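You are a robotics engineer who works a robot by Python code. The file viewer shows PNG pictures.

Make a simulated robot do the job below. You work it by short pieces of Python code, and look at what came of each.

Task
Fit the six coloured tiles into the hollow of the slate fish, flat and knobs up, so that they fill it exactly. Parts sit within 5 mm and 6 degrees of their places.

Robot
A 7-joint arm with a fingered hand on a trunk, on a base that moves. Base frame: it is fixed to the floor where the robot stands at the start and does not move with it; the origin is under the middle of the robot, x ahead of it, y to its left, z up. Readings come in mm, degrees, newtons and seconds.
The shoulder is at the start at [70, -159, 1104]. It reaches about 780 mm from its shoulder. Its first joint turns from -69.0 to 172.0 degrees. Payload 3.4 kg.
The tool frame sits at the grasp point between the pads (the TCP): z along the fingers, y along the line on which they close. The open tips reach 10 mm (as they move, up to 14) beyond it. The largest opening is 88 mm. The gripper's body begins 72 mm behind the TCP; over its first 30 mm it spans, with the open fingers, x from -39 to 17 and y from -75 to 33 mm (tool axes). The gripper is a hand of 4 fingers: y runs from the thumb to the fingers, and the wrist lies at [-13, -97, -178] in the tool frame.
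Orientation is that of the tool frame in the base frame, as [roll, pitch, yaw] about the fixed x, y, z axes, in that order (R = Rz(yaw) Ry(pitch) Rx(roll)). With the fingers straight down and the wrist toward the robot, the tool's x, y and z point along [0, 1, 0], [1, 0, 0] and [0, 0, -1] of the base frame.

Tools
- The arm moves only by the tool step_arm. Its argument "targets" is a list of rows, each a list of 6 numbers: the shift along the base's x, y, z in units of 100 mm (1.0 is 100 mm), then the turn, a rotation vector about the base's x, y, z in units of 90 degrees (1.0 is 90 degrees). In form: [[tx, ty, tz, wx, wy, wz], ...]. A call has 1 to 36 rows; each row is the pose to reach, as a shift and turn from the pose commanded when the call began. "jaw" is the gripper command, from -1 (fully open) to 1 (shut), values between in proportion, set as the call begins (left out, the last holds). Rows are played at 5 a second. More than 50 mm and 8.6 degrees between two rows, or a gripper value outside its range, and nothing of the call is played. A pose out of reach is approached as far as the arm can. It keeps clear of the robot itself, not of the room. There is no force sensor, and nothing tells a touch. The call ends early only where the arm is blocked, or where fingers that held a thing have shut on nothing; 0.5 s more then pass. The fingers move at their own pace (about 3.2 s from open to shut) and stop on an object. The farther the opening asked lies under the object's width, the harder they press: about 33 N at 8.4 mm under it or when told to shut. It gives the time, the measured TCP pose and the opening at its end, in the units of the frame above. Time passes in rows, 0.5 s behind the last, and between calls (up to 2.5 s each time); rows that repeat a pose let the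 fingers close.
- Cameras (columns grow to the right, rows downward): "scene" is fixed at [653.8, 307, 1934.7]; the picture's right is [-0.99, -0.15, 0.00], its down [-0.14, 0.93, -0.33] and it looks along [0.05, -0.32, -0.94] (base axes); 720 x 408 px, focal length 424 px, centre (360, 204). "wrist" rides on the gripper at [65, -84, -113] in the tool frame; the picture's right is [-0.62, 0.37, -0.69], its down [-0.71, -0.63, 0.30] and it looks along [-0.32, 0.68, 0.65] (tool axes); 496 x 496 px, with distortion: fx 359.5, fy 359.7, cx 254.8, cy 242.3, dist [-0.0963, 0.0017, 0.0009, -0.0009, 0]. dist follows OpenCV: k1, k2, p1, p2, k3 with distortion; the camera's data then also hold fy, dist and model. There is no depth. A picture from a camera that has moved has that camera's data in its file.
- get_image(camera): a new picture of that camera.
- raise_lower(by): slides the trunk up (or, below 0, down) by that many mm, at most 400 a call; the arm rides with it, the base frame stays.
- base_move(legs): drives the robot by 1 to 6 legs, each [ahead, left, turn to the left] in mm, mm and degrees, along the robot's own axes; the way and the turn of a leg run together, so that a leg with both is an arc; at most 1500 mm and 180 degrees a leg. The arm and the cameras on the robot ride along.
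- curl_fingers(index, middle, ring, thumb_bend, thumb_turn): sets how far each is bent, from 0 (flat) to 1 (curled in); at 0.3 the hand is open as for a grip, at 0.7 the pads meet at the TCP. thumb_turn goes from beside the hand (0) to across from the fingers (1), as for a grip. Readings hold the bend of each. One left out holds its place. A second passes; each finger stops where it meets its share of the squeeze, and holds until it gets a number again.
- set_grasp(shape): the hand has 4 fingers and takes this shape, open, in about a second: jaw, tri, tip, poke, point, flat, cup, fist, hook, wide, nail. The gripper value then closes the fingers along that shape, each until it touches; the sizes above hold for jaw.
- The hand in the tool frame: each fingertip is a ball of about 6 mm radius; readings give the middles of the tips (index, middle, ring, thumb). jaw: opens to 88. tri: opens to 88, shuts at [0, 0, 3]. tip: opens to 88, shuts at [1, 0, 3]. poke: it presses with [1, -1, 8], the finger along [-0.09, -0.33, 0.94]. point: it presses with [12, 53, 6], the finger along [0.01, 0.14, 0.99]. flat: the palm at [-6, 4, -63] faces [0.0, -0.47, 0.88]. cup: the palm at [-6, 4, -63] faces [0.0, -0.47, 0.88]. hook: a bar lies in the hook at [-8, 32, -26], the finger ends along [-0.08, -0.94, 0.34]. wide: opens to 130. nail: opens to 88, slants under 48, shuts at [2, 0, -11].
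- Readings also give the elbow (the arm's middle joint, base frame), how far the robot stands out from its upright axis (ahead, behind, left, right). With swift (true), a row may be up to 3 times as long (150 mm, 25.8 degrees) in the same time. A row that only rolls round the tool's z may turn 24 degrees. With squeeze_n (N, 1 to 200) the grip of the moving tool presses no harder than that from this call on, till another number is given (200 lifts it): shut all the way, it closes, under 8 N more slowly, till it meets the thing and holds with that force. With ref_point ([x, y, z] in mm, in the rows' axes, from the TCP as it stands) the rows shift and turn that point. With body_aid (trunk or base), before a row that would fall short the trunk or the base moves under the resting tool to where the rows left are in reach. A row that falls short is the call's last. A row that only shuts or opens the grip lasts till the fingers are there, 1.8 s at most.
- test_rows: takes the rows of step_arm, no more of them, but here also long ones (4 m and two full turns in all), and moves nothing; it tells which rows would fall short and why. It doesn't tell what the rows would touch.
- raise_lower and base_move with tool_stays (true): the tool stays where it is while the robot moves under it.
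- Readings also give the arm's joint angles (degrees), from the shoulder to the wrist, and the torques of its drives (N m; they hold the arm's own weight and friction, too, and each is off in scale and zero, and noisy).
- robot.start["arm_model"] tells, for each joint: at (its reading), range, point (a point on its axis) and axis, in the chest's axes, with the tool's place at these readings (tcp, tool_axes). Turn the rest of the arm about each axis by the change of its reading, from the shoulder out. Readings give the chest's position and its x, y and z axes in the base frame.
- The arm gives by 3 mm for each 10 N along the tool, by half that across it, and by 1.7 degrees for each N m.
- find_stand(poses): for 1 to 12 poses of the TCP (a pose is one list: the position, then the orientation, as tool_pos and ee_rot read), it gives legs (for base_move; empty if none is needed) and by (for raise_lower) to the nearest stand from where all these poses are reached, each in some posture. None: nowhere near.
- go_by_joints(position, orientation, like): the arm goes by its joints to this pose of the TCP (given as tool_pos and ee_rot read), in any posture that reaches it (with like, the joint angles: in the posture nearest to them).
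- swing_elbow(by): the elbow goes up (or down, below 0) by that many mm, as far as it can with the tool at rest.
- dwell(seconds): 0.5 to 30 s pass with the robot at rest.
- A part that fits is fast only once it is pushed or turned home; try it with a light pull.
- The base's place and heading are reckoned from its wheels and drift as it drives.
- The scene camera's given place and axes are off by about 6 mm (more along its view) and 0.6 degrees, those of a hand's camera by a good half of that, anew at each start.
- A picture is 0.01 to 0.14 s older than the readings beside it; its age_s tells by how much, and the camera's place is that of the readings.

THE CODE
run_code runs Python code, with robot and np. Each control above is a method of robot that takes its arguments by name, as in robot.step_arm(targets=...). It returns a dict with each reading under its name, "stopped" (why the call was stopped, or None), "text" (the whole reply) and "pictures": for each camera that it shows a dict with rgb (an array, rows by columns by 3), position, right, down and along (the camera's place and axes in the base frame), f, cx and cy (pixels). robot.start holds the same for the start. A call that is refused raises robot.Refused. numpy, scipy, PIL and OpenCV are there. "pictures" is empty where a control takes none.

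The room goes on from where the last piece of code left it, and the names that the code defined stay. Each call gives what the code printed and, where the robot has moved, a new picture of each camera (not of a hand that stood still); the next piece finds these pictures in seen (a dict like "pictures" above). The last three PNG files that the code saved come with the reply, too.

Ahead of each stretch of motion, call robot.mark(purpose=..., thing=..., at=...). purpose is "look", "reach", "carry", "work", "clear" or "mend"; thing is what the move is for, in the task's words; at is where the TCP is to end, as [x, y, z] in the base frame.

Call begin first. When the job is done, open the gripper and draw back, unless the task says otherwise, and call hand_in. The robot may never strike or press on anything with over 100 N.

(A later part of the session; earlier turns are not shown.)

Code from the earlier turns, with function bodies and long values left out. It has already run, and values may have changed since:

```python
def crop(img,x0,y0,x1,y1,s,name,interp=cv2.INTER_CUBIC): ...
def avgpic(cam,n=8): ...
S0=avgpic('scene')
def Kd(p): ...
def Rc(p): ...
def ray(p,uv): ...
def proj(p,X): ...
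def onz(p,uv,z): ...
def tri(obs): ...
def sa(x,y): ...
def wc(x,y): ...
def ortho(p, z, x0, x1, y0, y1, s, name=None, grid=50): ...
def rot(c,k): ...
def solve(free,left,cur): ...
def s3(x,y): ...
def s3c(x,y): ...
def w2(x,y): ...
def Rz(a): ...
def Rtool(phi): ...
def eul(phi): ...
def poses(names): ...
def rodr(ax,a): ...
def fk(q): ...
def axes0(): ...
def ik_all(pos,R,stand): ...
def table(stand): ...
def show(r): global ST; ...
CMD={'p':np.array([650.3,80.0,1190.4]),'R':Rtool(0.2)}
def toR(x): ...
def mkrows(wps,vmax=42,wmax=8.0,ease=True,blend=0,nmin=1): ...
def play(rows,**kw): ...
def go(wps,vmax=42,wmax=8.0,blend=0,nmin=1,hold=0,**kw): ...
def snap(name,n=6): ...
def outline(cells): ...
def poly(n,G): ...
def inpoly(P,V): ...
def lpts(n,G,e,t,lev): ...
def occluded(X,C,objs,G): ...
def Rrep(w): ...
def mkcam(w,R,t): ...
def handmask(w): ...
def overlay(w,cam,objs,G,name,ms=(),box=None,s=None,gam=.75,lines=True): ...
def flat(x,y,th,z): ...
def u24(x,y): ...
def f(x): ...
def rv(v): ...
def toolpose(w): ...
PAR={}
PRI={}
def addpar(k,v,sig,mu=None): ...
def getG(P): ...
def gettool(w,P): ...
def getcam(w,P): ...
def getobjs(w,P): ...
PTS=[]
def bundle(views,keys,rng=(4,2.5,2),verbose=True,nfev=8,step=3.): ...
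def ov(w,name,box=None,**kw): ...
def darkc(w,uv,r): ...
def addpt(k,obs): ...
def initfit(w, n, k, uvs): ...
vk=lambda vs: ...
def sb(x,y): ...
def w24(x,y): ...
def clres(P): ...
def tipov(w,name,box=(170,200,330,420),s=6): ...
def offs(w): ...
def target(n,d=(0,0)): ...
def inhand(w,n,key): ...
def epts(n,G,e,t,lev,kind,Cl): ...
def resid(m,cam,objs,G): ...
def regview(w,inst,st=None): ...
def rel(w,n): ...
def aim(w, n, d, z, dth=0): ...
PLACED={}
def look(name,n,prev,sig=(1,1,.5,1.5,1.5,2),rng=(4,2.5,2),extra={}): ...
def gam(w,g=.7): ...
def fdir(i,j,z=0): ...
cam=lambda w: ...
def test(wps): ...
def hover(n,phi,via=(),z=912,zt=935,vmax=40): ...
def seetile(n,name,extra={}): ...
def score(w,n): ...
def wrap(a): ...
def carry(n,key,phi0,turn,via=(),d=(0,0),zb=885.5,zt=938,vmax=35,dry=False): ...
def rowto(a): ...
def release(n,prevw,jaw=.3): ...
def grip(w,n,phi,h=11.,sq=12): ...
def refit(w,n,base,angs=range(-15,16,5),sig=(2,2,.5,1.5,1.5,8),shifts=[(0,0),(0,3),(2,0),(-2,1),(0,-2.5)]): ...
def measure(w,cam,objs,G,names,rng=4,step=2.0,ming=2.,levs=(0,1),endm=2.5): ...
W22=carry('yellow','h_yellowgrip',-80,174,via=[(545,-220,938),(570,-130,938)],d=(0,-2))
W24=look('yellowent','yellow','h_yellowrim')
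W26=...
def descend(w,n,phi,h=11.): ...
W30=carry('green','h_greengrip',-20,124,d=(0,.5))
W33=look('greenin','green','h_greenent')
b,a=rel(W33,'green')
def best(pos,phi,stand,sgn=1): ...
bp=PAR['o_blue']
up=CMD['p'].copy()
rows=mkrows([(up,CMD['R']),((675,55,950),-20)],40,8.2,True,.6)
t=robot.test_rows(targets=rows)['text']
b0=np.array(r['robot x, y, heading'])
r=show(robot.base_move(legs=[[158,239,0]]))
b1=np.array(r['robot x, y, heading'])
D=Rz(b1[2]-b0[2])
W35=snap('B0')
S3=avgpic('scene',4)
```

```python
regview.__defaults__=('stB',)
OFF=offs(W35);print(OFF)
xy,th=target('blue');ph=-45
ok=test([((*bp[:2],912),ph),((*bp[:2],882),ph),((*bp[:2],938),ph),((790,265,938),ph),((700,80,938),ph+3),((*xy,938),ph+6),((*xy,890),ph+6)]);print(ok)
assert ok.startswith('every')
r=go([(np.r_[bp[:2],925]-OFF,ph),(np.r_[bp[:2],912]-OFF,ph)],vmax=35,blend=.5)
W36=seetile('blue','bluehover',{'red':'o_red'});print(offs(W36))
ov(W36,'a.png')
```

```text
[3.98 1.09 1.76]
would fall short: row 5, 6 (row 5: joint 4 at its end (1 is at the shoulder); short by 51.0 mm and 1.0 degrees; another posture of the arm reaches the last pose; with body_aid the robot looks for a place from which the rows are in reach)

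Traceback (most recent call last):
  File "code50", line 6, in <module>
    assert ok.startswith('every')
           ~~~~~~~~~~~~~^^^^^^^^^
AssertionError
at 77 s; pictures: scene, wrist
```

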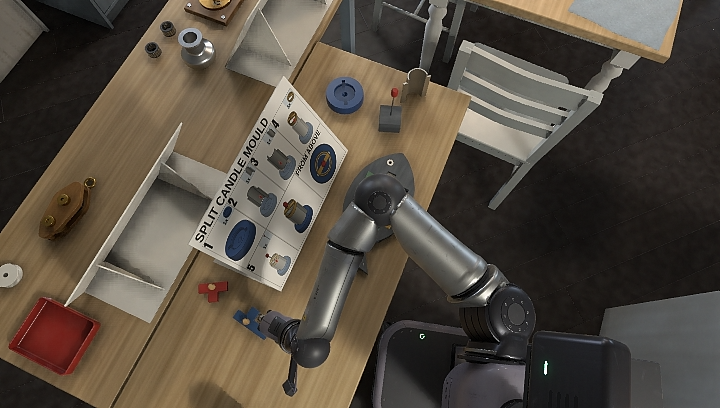

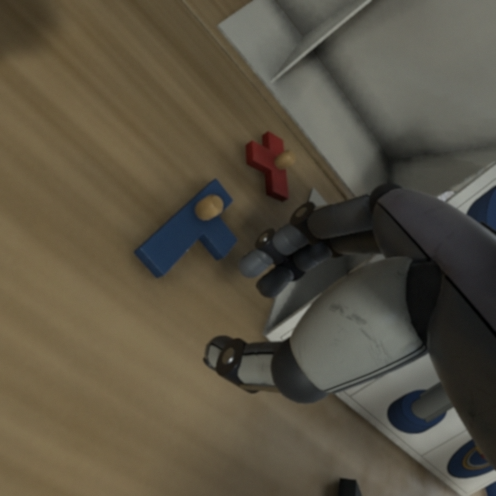

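```python
viaB=[(810,265,932),(760,110,932),(715,-30,932)]
ok=test([((*bp[:2],912),ph),((*bp[:2],882),ph),((*bp[:2],932),ph)]+[(v,ph+3) for v in viaB]+[((*xy,932),ph+6),((*xy,890),ph+6)]);print(ok)
if ok.startswith('every'):
    r=go([(np.r_[bp[:2],925]-OFF,ph),(np.r_[bp[:2],912]-OFF,ph)],vmax=35,blend=.5)
    W36=seetile('blue','bluehover',{'red':'o_red'});print(offs(W36))
    ov(W36,'a.png')
```

```text
every row is in reach

t 79.0 stop None pos [926.3, 288.0, 911.5] rot [180.0, -0.3, 45.2] w 31.8
  q [99.8, 23.0, 59.6, 87.3, -115.4, -77.6, 117.0] tq [13.1, 0.1, 4.44, -2.17, -0.25, -0.28, 0.18] base [351.7, 379.6, 0.3] chest [355.3, 375.3, 1179.9]
  tips [[7.1, 21.5, 3.4], [-7.0, 20.7, 2.9], [-21.4, -6.5, -47.3], [0.3, -21.7, 2.3]] [0.56, 0.56, 0.95, 0.55, 1.0]
  cmd [926.14 289.2  910.24] meas-cmd [ 0.16 -1.2   1.26] [ 0.21 -0.21  0.2 ] rows 5 elbow [690.6, 133.0, 1210.7]
v_bluehover [ 1.25  0.22 -0.01 -0.06 -0.01  0.01] +- [0.24 0.31 0.22 0.1  0.09 0.1 ]
o_bluehover [930.02 290.67 -24.15] +- [0.22 0.25 0.14]
bluehover [('blue', 190, 0.12), ('red', 173, 0.13)] []
knob in tool [-0.13 -0.43 40.7 ]
[4.09 1.13 1.26]
at 79 s; pictures: scene, wrist, a.png
```

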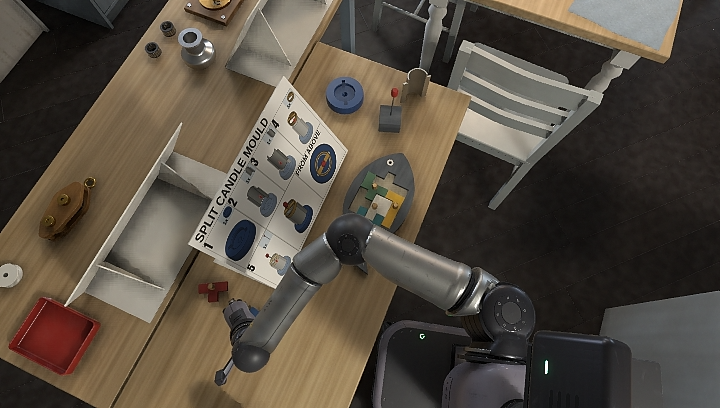

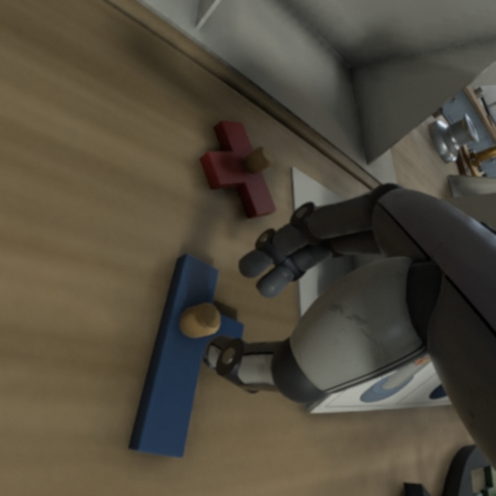

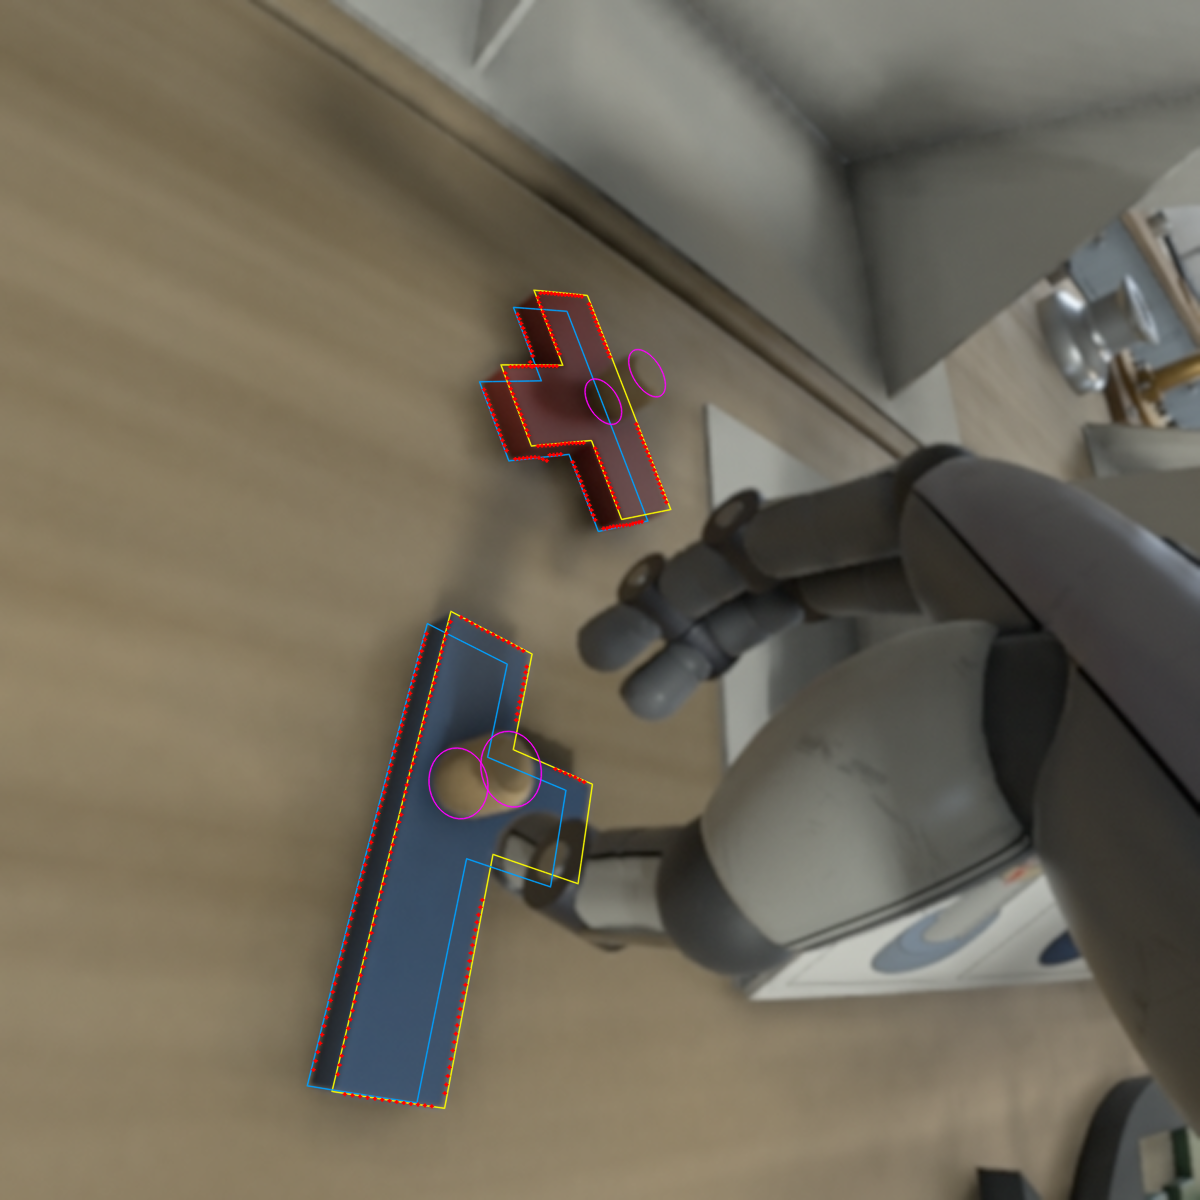

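```python
W37,W38=grip(W36,'blue',-45,11.)
ov(W38,'b.png',(100,196,400,496))
```

```text
t 80.1 stop None pos [927.9, 287.8, 881.4] rot [180.0, -0.3, 45.1] w 31.8
  q [96.8, 21.4, 57.7, 84.9, -117.1, -75.0, 118.8] tq [12.7, -0.14, 3.75, -2.07, -0.36, -0.12, 0.24] base [351.7, 379.6, 0.3] chest [355.5, 375.4, 1179.9]
  tips [[7.1, 21.5, 3.4], [-7.0, 20.7, 2.9], [-21.4, -6.5, -47.3], [0.3, -21.7, 2.3]] [0.56, 0.56, 0.95, 0.55, 1.0]
  cmd [925.86 289.76 880.54] meas-cmd [ 2.04 -1.96  0.86] [ 0.21 -0.21  0.1 ] rows 4 elbow [693.7, 141.1, 1195.3]
v_bluepre [ 0.07  0.01  0.49 -0.04  0.07  0.  ] +- [0.97 0.97 0.21 0.12 0.11 0.12]
o_bluepre [928.98 290.58 -24.18] +- [0.97 0.98 0.17]
bluepre [('blue', 155, 0.12)] []
knob in tool [-0.6  -0.87 10.95]
t 82.1 stop None pos [927.7, 287.8, 881.6] rot [-179.9, -0.3, 45.2] w 7.1
  q [96.8, 21.4, 57.6, 84.9, -117.1, -75.0, 118.8] tq [12.86, 0.01, 3.95, -1.87, -0.28, -0.21, 0.2] base [351.7, 379.6, 0.3] chest [355.4, 375.4, 1179.9]
  tips [[7.2, 7.2, 4.0], [-7.8, 6.9, 2.3], [-20.5, -6.1, -51.5], [0.5, -11.5, 1.3]] [0.68, 0.69, 0.99, 0.65, 1.0]
  cmd [925.86 289.76 880.54] meas-cmd [ 1.84 -1.96  1.06] [ 0.28 -0.14  0.2 ] rows 1 elbow [693.7, 141.1, 1195.3]
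h_bluegrip [-1.19 -0.52 10.91  0.5  -0.15 24.07] +- [0.14 0.09 0.2  0.33 0.5  0.32]
bluegrip [('blue', 161, 0.07)] []
[(150, (0, (0, 0))), (150, (0, (0, 3))), (150, (5, (0, 0))), (150, (5, (2, 0)))]
at 82 s; pictures: scene, wrist, a.png, b.png
```

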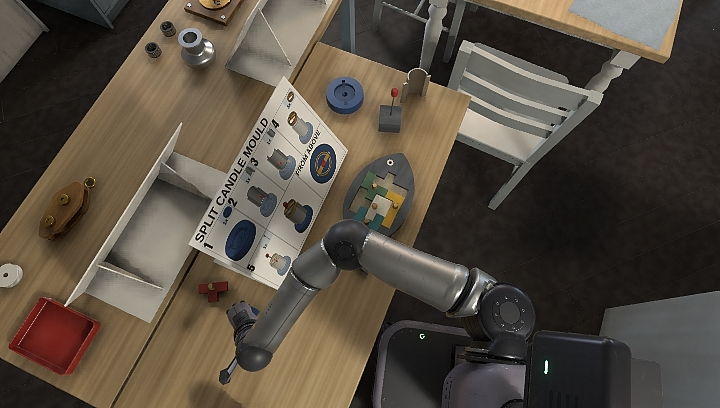

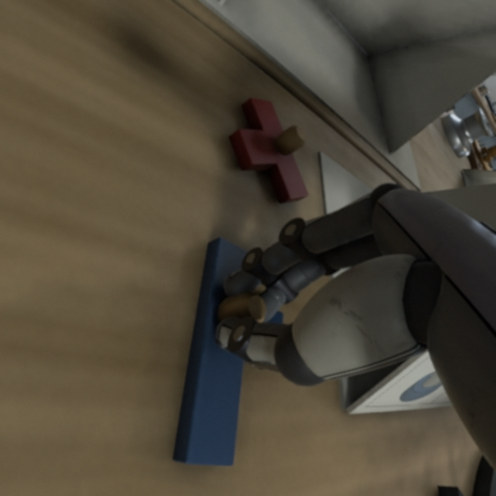

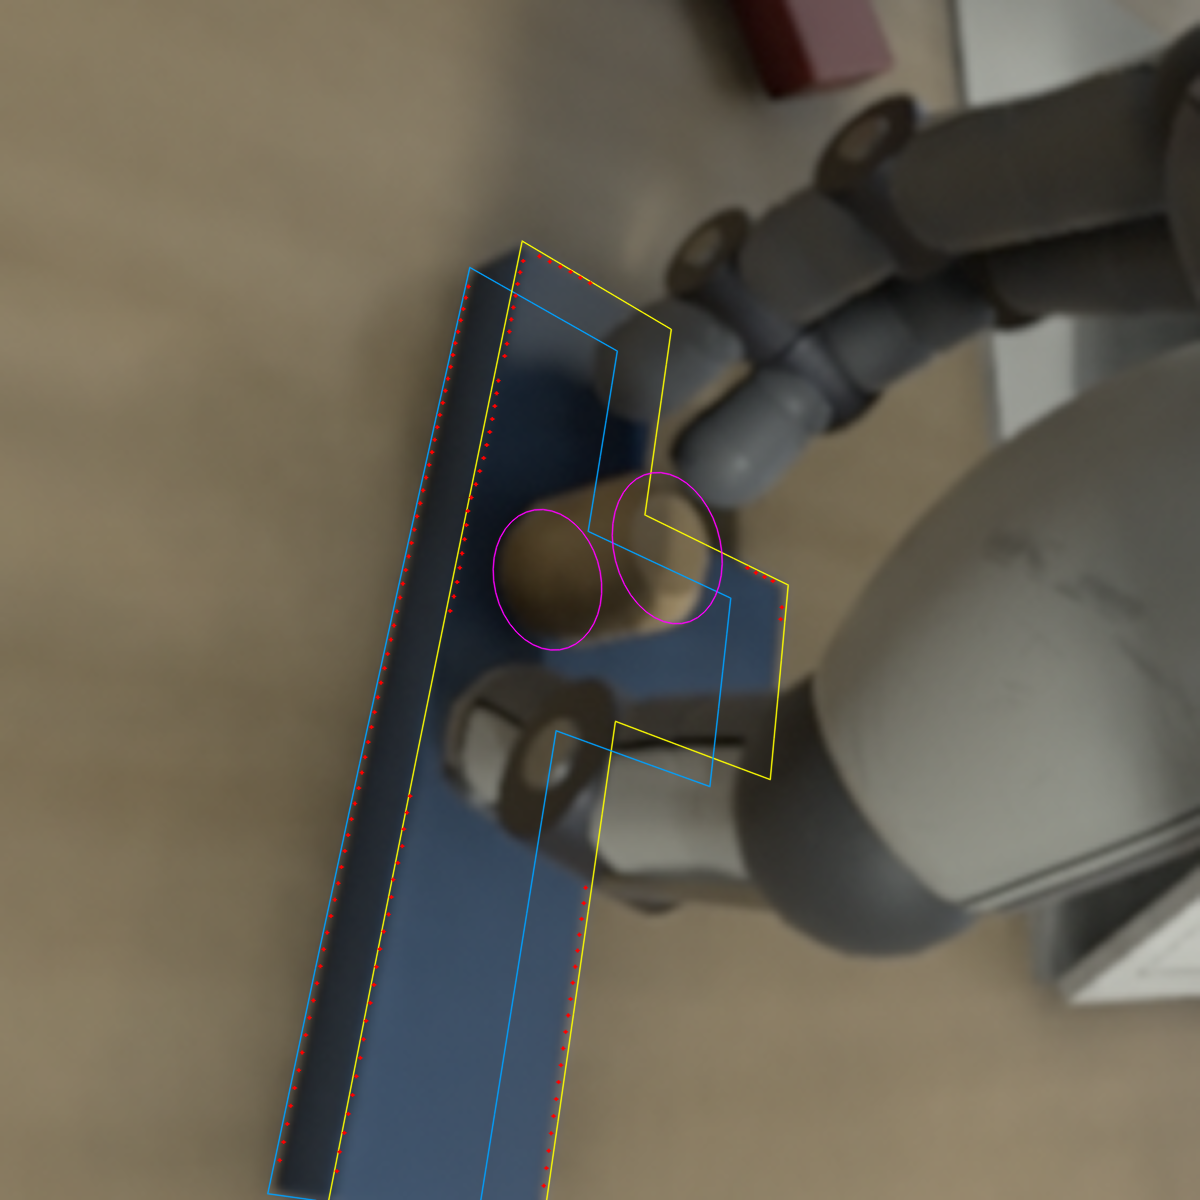

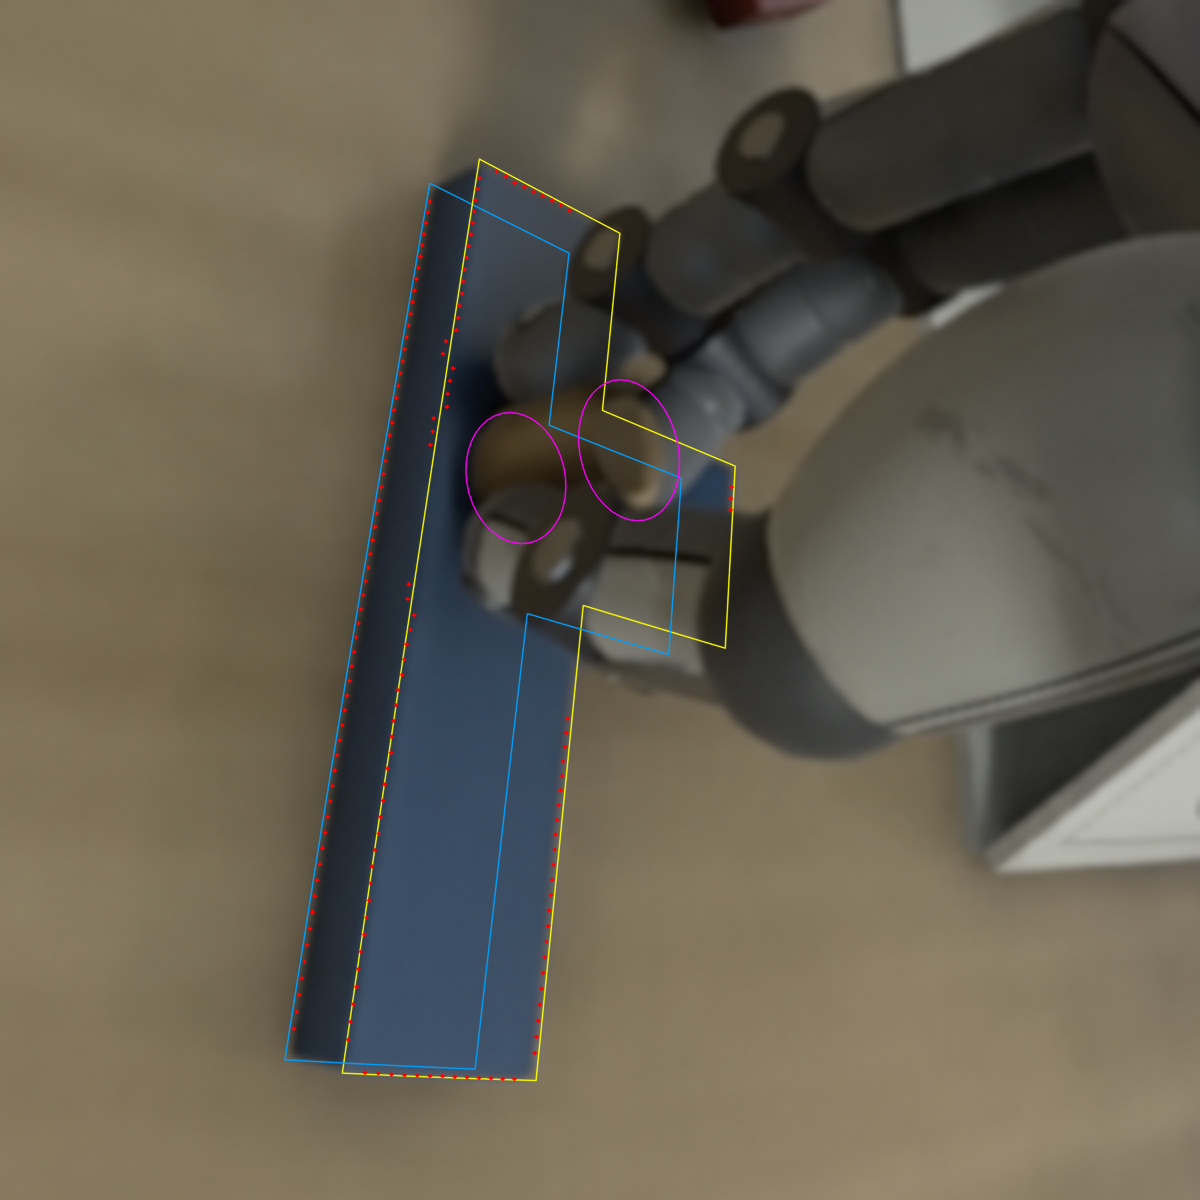

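```python
OFF=np.array([3.,2.,1.])
W39=carry('blue','h_bluegrip',-45,3,via=[(v[0],v[1],936) for v in viaB],d=(0,-6),zt=936,vmax=32)
print(offs(W39))
ov(W39,'a.png',(0,96,400,496));crop(gam(W39),0,96,400,496,3,'b.png')
```

```text
phi -41.884560027220175 22 every row is in reach

t 87.6 stop None pos [641.1, -119.4, 907.0] rot [-179.9, -0.3, 48.0] w 5.8
  q [116.2, 133.9, 60.4, 122.2, -133.2, -61.6, 40.7] tq [-0.6, -4.31, 4.47, 1.1, -0.21, 0.21, 0.26] base [351.7, 379.6, 0.3] chest [351.7, 372.6, 1179.9]
  tips [[7.2, 6.9, 4.0], [-7.8, 6.9, 2.3], [-21.9, -3.8, -55.7], [0.5, -11.5, 1.3]] [0.67, 0.69, 1.0, 0.65, 1.0]
  cmd [ 639.58 -119.27  905.41] meas-cmd [ 1.52 -0.13  1.59] [ 0.29 -0.13 -0.12] rows 22 elbow [272.8, -1.4, 1089.5]
h_blueabove [-1.02 -0.28 10.45 -0.01  3.74 20.95] +- [0.16 0.14 0.26 0.44 0.48 0.29]
blueabove [('blue', 146, 0.13)] []
[(130, (0, (2, 0))), (130, (4, (2, 0))), (122, (0, (0, -2.5))), (121, (4, (0, 0)))]
v_blueabove [-0.75  0.55 -0.43 -0.04 -0.03  0.02] +- [0.19 0.22 0.18 0.09 0.1  0.09]
h_blueabove [-1.   -0.82 10.09  0.11  3.29 21.26] +- [0.15 0.11 0.21 0.43 0.55 0.34]
f_teal [0.22 0.99 0.15] +- [0.21 0.24 0.36]
f_white [ 0.07  1.51 -0.18] +- [0.12 0.21 0.18]
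f_yellow [ 0.02  0.78 -0.8 ] +- [0.16 0.22 0.15]
f_green [0.37 0.02 0.02] +- [0.11 0.21 0.15]
blueabove [('blue', 153, 0.12), ('fish', 92, 0.06), ('teal', 20, 0.17), ('white', 47, 0.08), ('yellow', 108, 0.15), ('green', 155, 0.15)] []
blue bottom offset in fish frame [-0.88 -6.1   9.16] rot [ 1.67  2.96 -2.8 ]
[2.58 1.36 1.79]
at 88 s; pictures: scene, wrist, a.png, b.png
```

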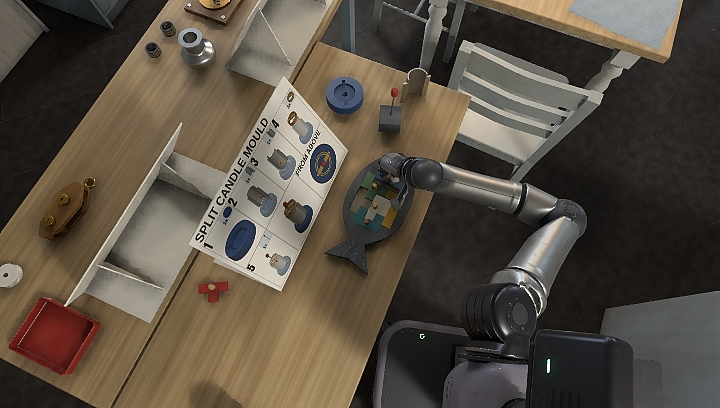

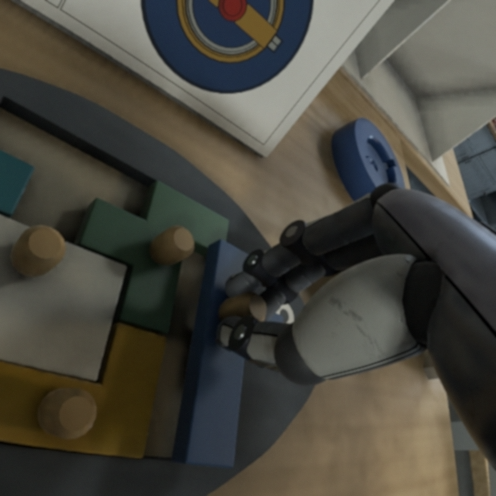

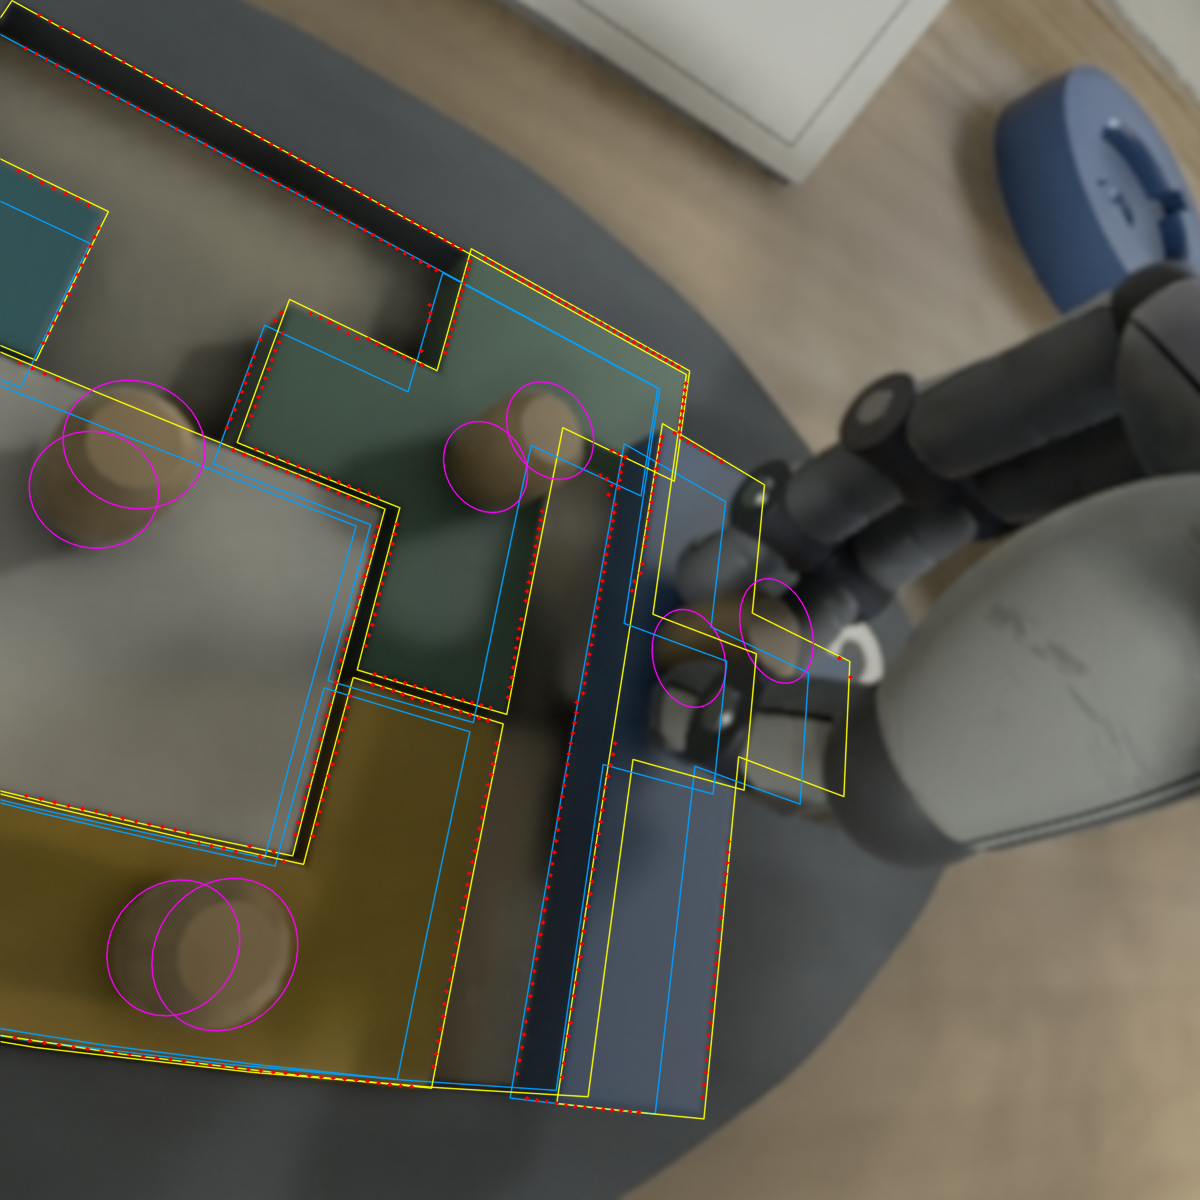

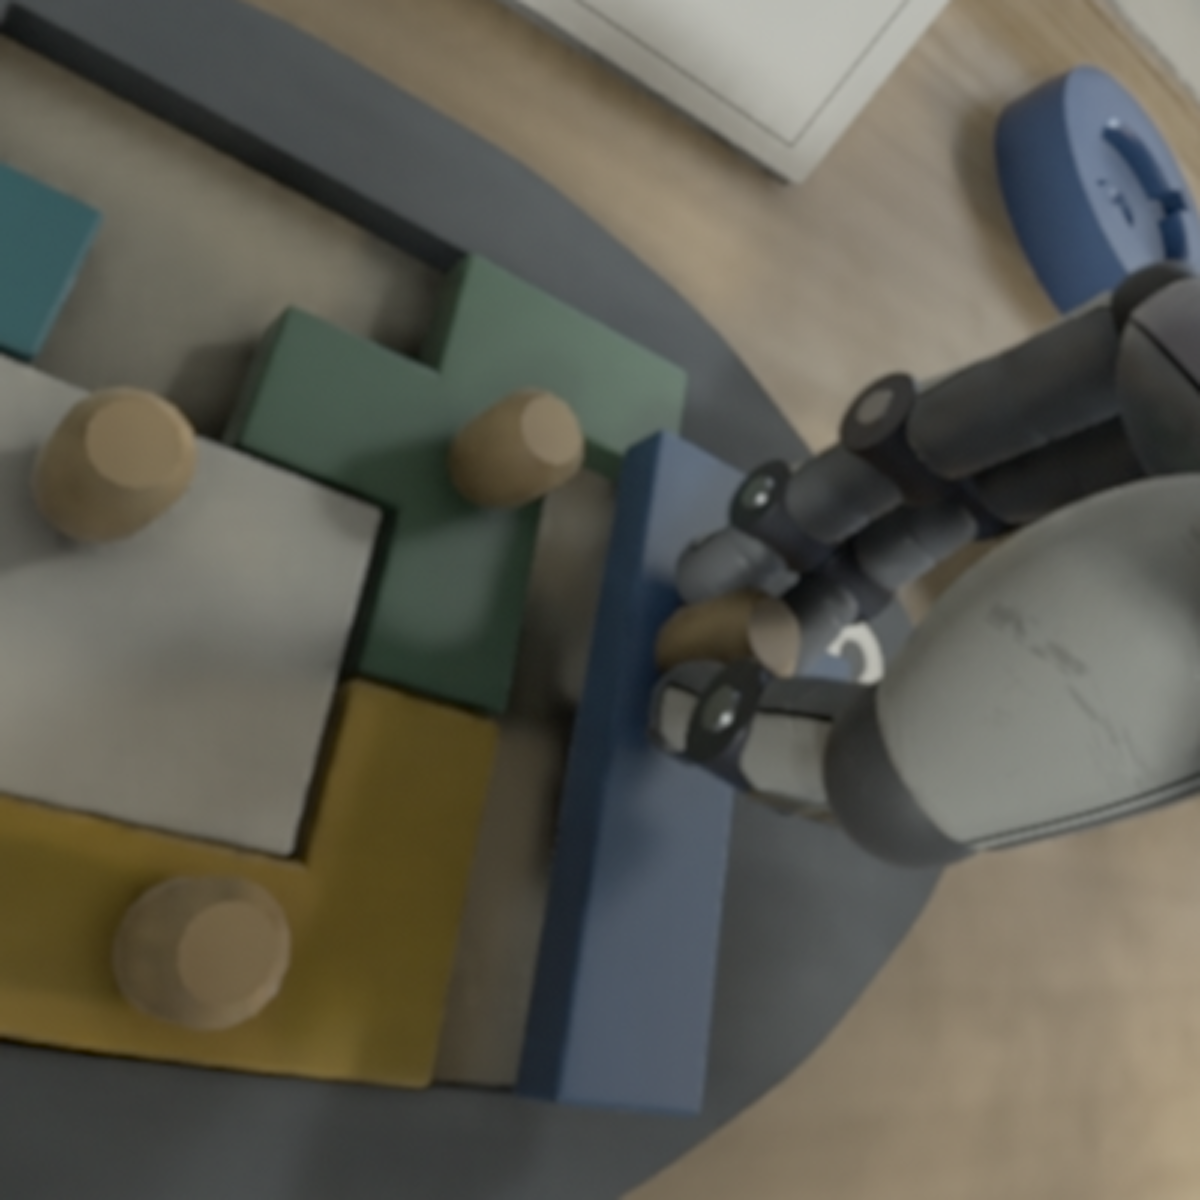

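```python
PRI['h_blueabove'][0][2]=10.9;PRI['h_blueabove'][1][2]=.2
PTS.append((W39,'p_sign',np.array([(795+.5)/3-.5,96+(185+.5)/3-.5])))
bundle([W39],vk([W39])+['h_blueabove']+list(PLACED.values()),rng=(2.5,2),step=1.5);rel(W39,'blue')
for k in PLACED.values():addpar(k,PAR[k],[.3,.3,.4])
r=go([aim(W39,'blue',(0,-1.2),3.0)],nmin=3,wmax=5)
W40=look('bluerim','blue','h_blueabove',sig=(1,1,.2,1.5,1.5,2))
ov(W40,'a.png',(80,176,400,496));crop(gam(W40,.6),80,176,400,496,3.7,'b.png')
```

```text
v_blueabove [-0.99  0.44 -0.39 -0.12 -0.05 -0.11] +- [0.17 0.22 0.18 0.09 0.09 0.07]
h_blueabove [-1.17 -0.15 10.73 -0.21  3.39 21.16] +- [0.12 0.11 0.16 0.43 0.43 0.26]
f_teal [0.28 0.78 0.06] +- [0.21 0.23 0.35]
f_white [ 0.06  1.32 -0.28] +- [0.12 0.2  0.18]
f_yellow [-0.02  0.69 -0.95] +- [0.16 0.22 0.15]
f_green [ 0.29 -0.25 -0.08] +- [0.11 0.19 0.14]
blueabove [('blue', 146, 0.16), ('fish', 94, 0.06), ('teal', 20, 0.14), ('white', 47, 0.08), ('yellow', 108, 0.15), ('green', 154, 0.16)] [('p_sign', [0.9, 0.7])]
blue bottom offset in fish frame [-0.56 -6.77  8.57] rot [ 1.34  3.13 -3.05]
t 88.5 stop None pos [642.8, -115.0, 902.5] rot [176.6, -0.3, 51.2] w 5.8
  q [115.9, 136.4, 58.5, 123.9, -136.3, -56.4, 39.1] tq [-1.78, -3.33, 4.35, 1.58, -0.09, 0.36, 0.18] base [351.7, 379.6, 0.3] chest [351.5, 372.6, 1179.9]
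  tips [[7.2, 6.9, 4.0], [-7.8, 6.9, 2.3], [-21.9, -3.8, -55.7], [0.5, -11.5, 1.3]] [0.67, 0.69, 1.0, 0.65, 1.0]
  cmd [ 640.86 -113.3   899.85] meas-cmd [ 1.94 -1.7   2.65] [ 0.27 -0.21  0.04] rows 3 elbow [265.3, 6.8, 1083.3]
v_bluerim [-1.07  0.87 -1.36 -0.06 -0.13 -0.01] +- [0.08 0.16 0.14 0.08 0.09 0.06]
h_bluerim [-0.76  0.49 10.64 -0.79  4.47 20.15] +- [0.14 0.36 0.19 0.36 0.6  0.44]
f_teal [0.34 0.63 0.09] +- [0.15 0.19 0.29]
f_white [ 0.18  1.29 -0.18] +- [0.08 0.16 0.14]
f_yellow [-0.02  0.65 -1.03] +- [0.06 0.17 0.12]
f_green [ 0.45 -0.08 -0.05] +- [0.1  0.17 0.15]
bluerim [('blue', 124, 0.19), ('fish', 142, 0.1), ('teal', 33, 0.08), ('white', 74, 0.05), ('yellow', 107, 0.21), ('green', 136, 0.11)] []
blue bottom offset in fish frame [ 1.76 -1.24  2.41] rot [-0.08  0.98 -0.77]
at 88 s; pictures: scene, wrist, a.png, b.png
```

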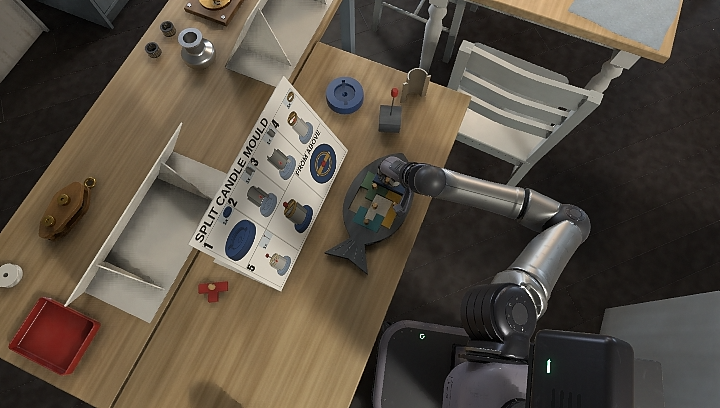

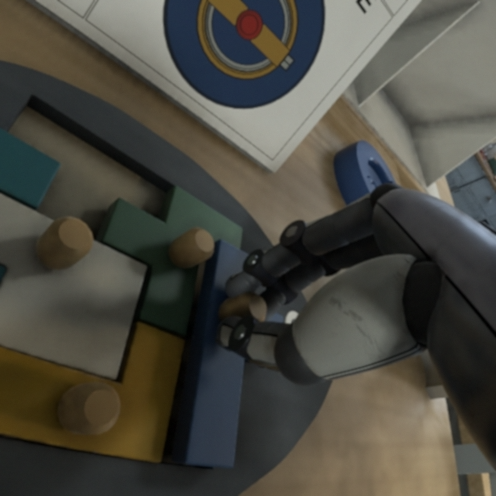

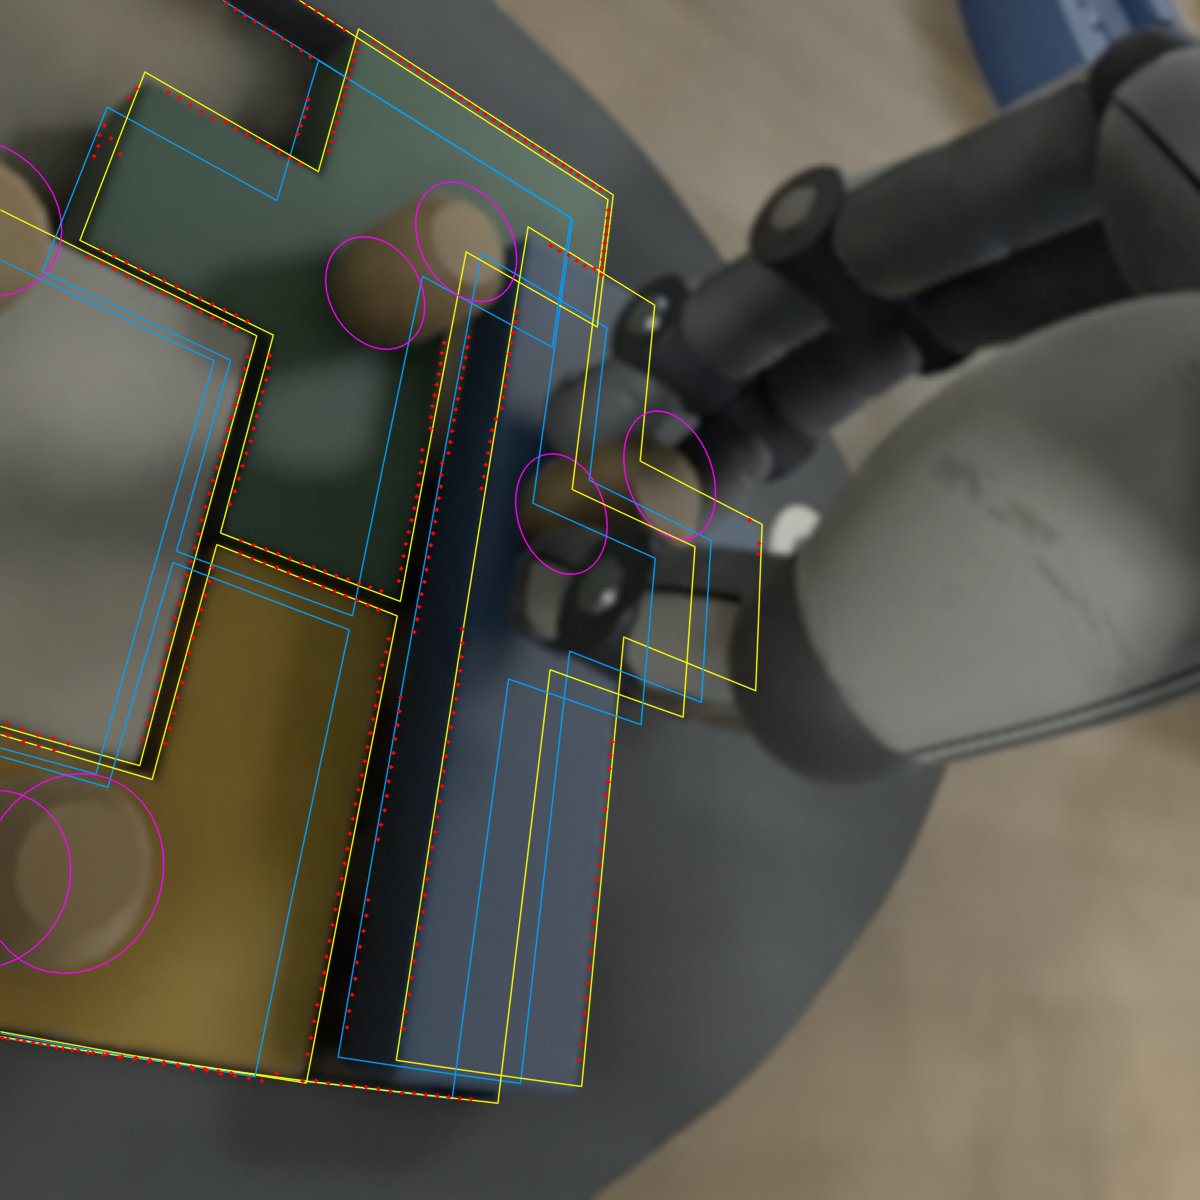

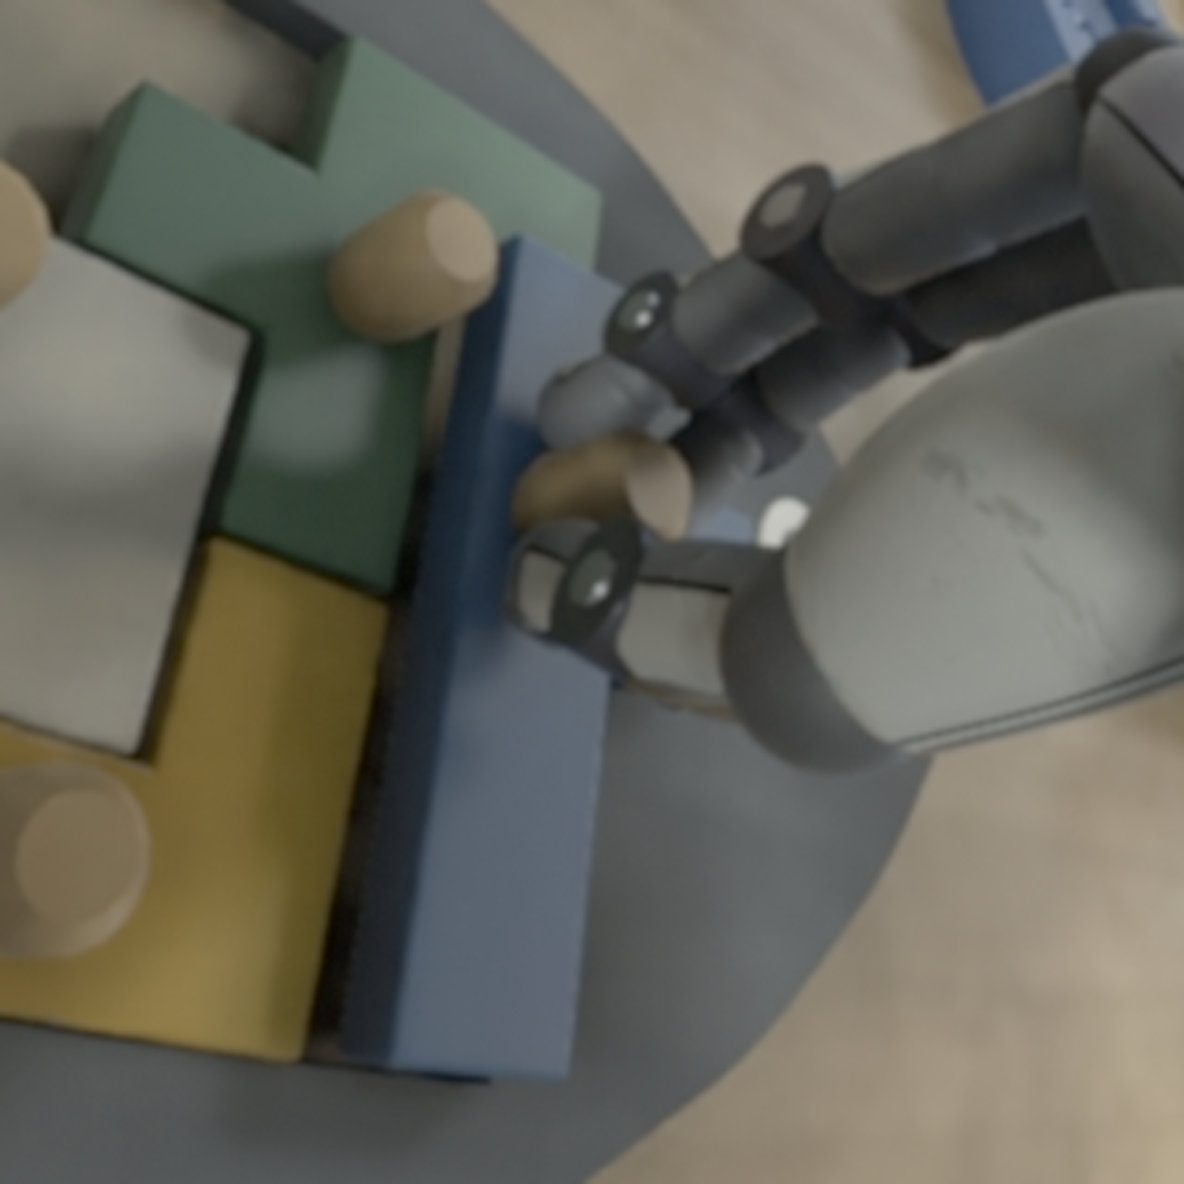

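```python
q=avgpic('wrist',16);W40['rgbf']=(W40['rgbf']+2*q['rgbf'])/3
measure.__defaults__=(4,2.0,1.0,(0,1),2.5)
W40['inst']['blue']='h_blueabove'
bundle([W39,W40],vk([W39,W40])+['h_blueabove']+list(PLACED.values()),rng=(2.5,2,1.5),step=1.5);rel(W40,'blue')
ov(W40,'a.png',(130,380,260,496),gam=.55);ov(W40,'b.png',(160,180,310,330),gam=.55)
```

```text
v_blueabove [-0.73  0.24 -0.43 -0.15  0.08 -0.08] +- [0.1  0.16 0.13 0.08 0.08 0.06]
v_bluerim [-1.11  0.9  -1.15 -0.07 -0.04 -0.03] +- [0.07 0.15 0.12 0.07 0.08 0.06]
h_blueabove [-1.07 -0.7  10.31 -0.21  3.18 21.25] +- [0.1  0.11 0.14 0.28 0.4  0.27]
f_teal [0.33 0.58 0.2 ] +- [0.13 0.17 0.24]
f_white [ 0.21  1.21 -0.2 ] +- [0.06 0.15 0.11]
f_yellow [ 0.18  0.5  -0.92] +- [0.07 0.16 0.11]
f_green [ 0.47 -0.3  -0.06] +- [0.07 0.15 0.11]
blueabove [('blue', 155, 0.18), ('fish', 94, 0.06), ('teal', 20, 0.16), ('white', 47, 0.08), ('yellow', 108, 0.15), ('green', 151, 0.15)] [('p_sign', [1.0, 0.7])]
bluerim [('blue', 131, 0.21), ('fish', 145, 0.1), ('teal', 34, 0.09), ('white', 73, 0.07), ('yellow', 85, 0.17), ('green', 142, 0.14)] []
blue bottom offset in fish frame [ 0.69 -1.08  2.87] rot [-0.03 -0.34  0.31]
at 88 s; pictures: a.png, b.png
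```

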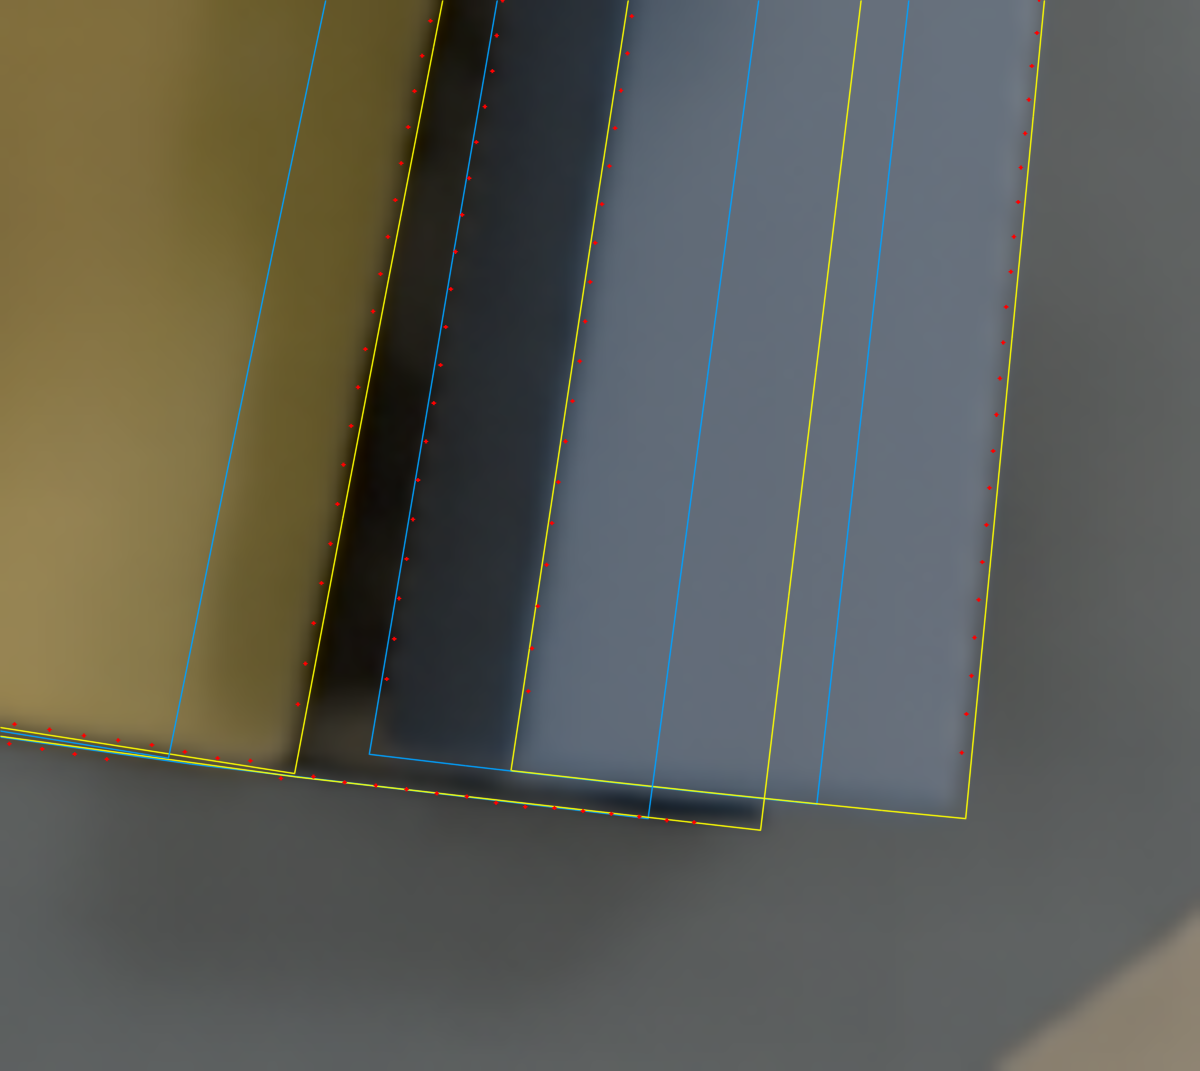

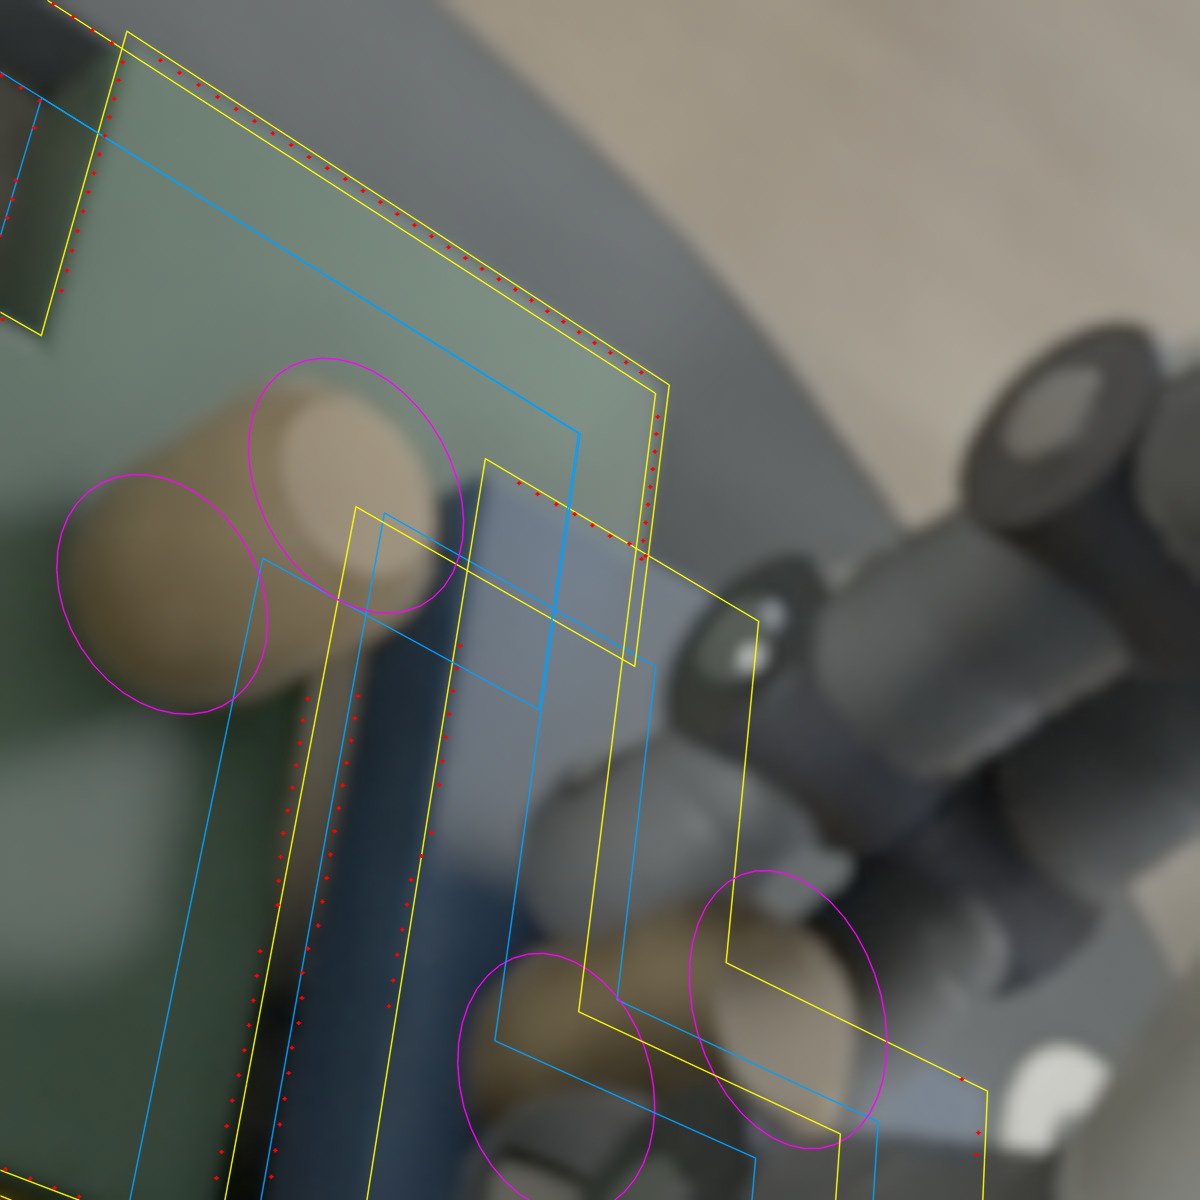

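```python
r=play([rowto(aim(W40,'blue',d,z)) for d,z in[((0,-.9),2.2),((0,-.7),1.1),((0,.5),.6)]])
W41=snap('bluerim2',16);regview(W41,{'blue':'h_blueabove','fish':'o_fish',**PLACED});PAR['v_bluerim2']=PAR['v_bluerim'].copy()
bundle([W41],vk([W41])+list(PLACED.values()),rng=(4,2.5,1.5),step=1.5);rel(W41,'blue')
ov(W41,'a.png',(130,380,260,496),gam=.55);ov(W41,'b.png',(80,176,400,496),gam=.55)
```

```text
t 89.6 stop None pos [642.3, -113.2, 898.7] rot [177.1, -0.1, 50.8] w 5.8
  q [116.8, 136.6, 57.8, 124.1, -137.2, -57.5, 39.5] tq [-1.07, -3.75, 4.43, 1.61, -0.11, 0.24, 0.22] base [351.7, 379.6, 0.3] chest [351.5, 372.5, 1179.1]
  tips [[7.2, 6.9, 4.0], [-7.8, 6.9, 2.3], [-21.9, -3.8, -55.7], [0.5, -11.5, 1.3]] [0.67, 0.69, 1.0, 0.65, 1.0]
  cmd [ 640.8  -111.64  897.58] meas-cmd [ 1.5  -1.56  1.12] [ 0.29 -0.01 -0.05] rows 3 elbow [264.6, 4.9, 1081.5]
v_bluerim2 [-0.3   0.39  0.54  0.01 -0.08  0.11] +- [0.09 0.16 0.15 0.08 0.09 0.08]
f_teal [0.11 0.9  0.51] +- [0.13 0.17 0.19]
f_white [1.38 1.32 0.01] +- [0.08 0.16 0.14]
f_yellow [ 0.12  0.41 -1.19] +- [0.07 0.18 0.14]
f_green [ 0.41 -0.12  0.2 ] +- [0.1  0.16 0.14]
bluerim2 [('blue', 75, 0.61), ('fish', 127, 0.06), ('teal', 43, 0.13), ('white', 59, 0.08), ('yellow', 80, 0.21), ('green', 146, 0.18)] []
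blue bottom offset in fish frame [-0.86  0.71  0.73] rot [-0.01  0.17  0.01]
at 90 s; pictures: scene, wrist, a.png, b.png
```

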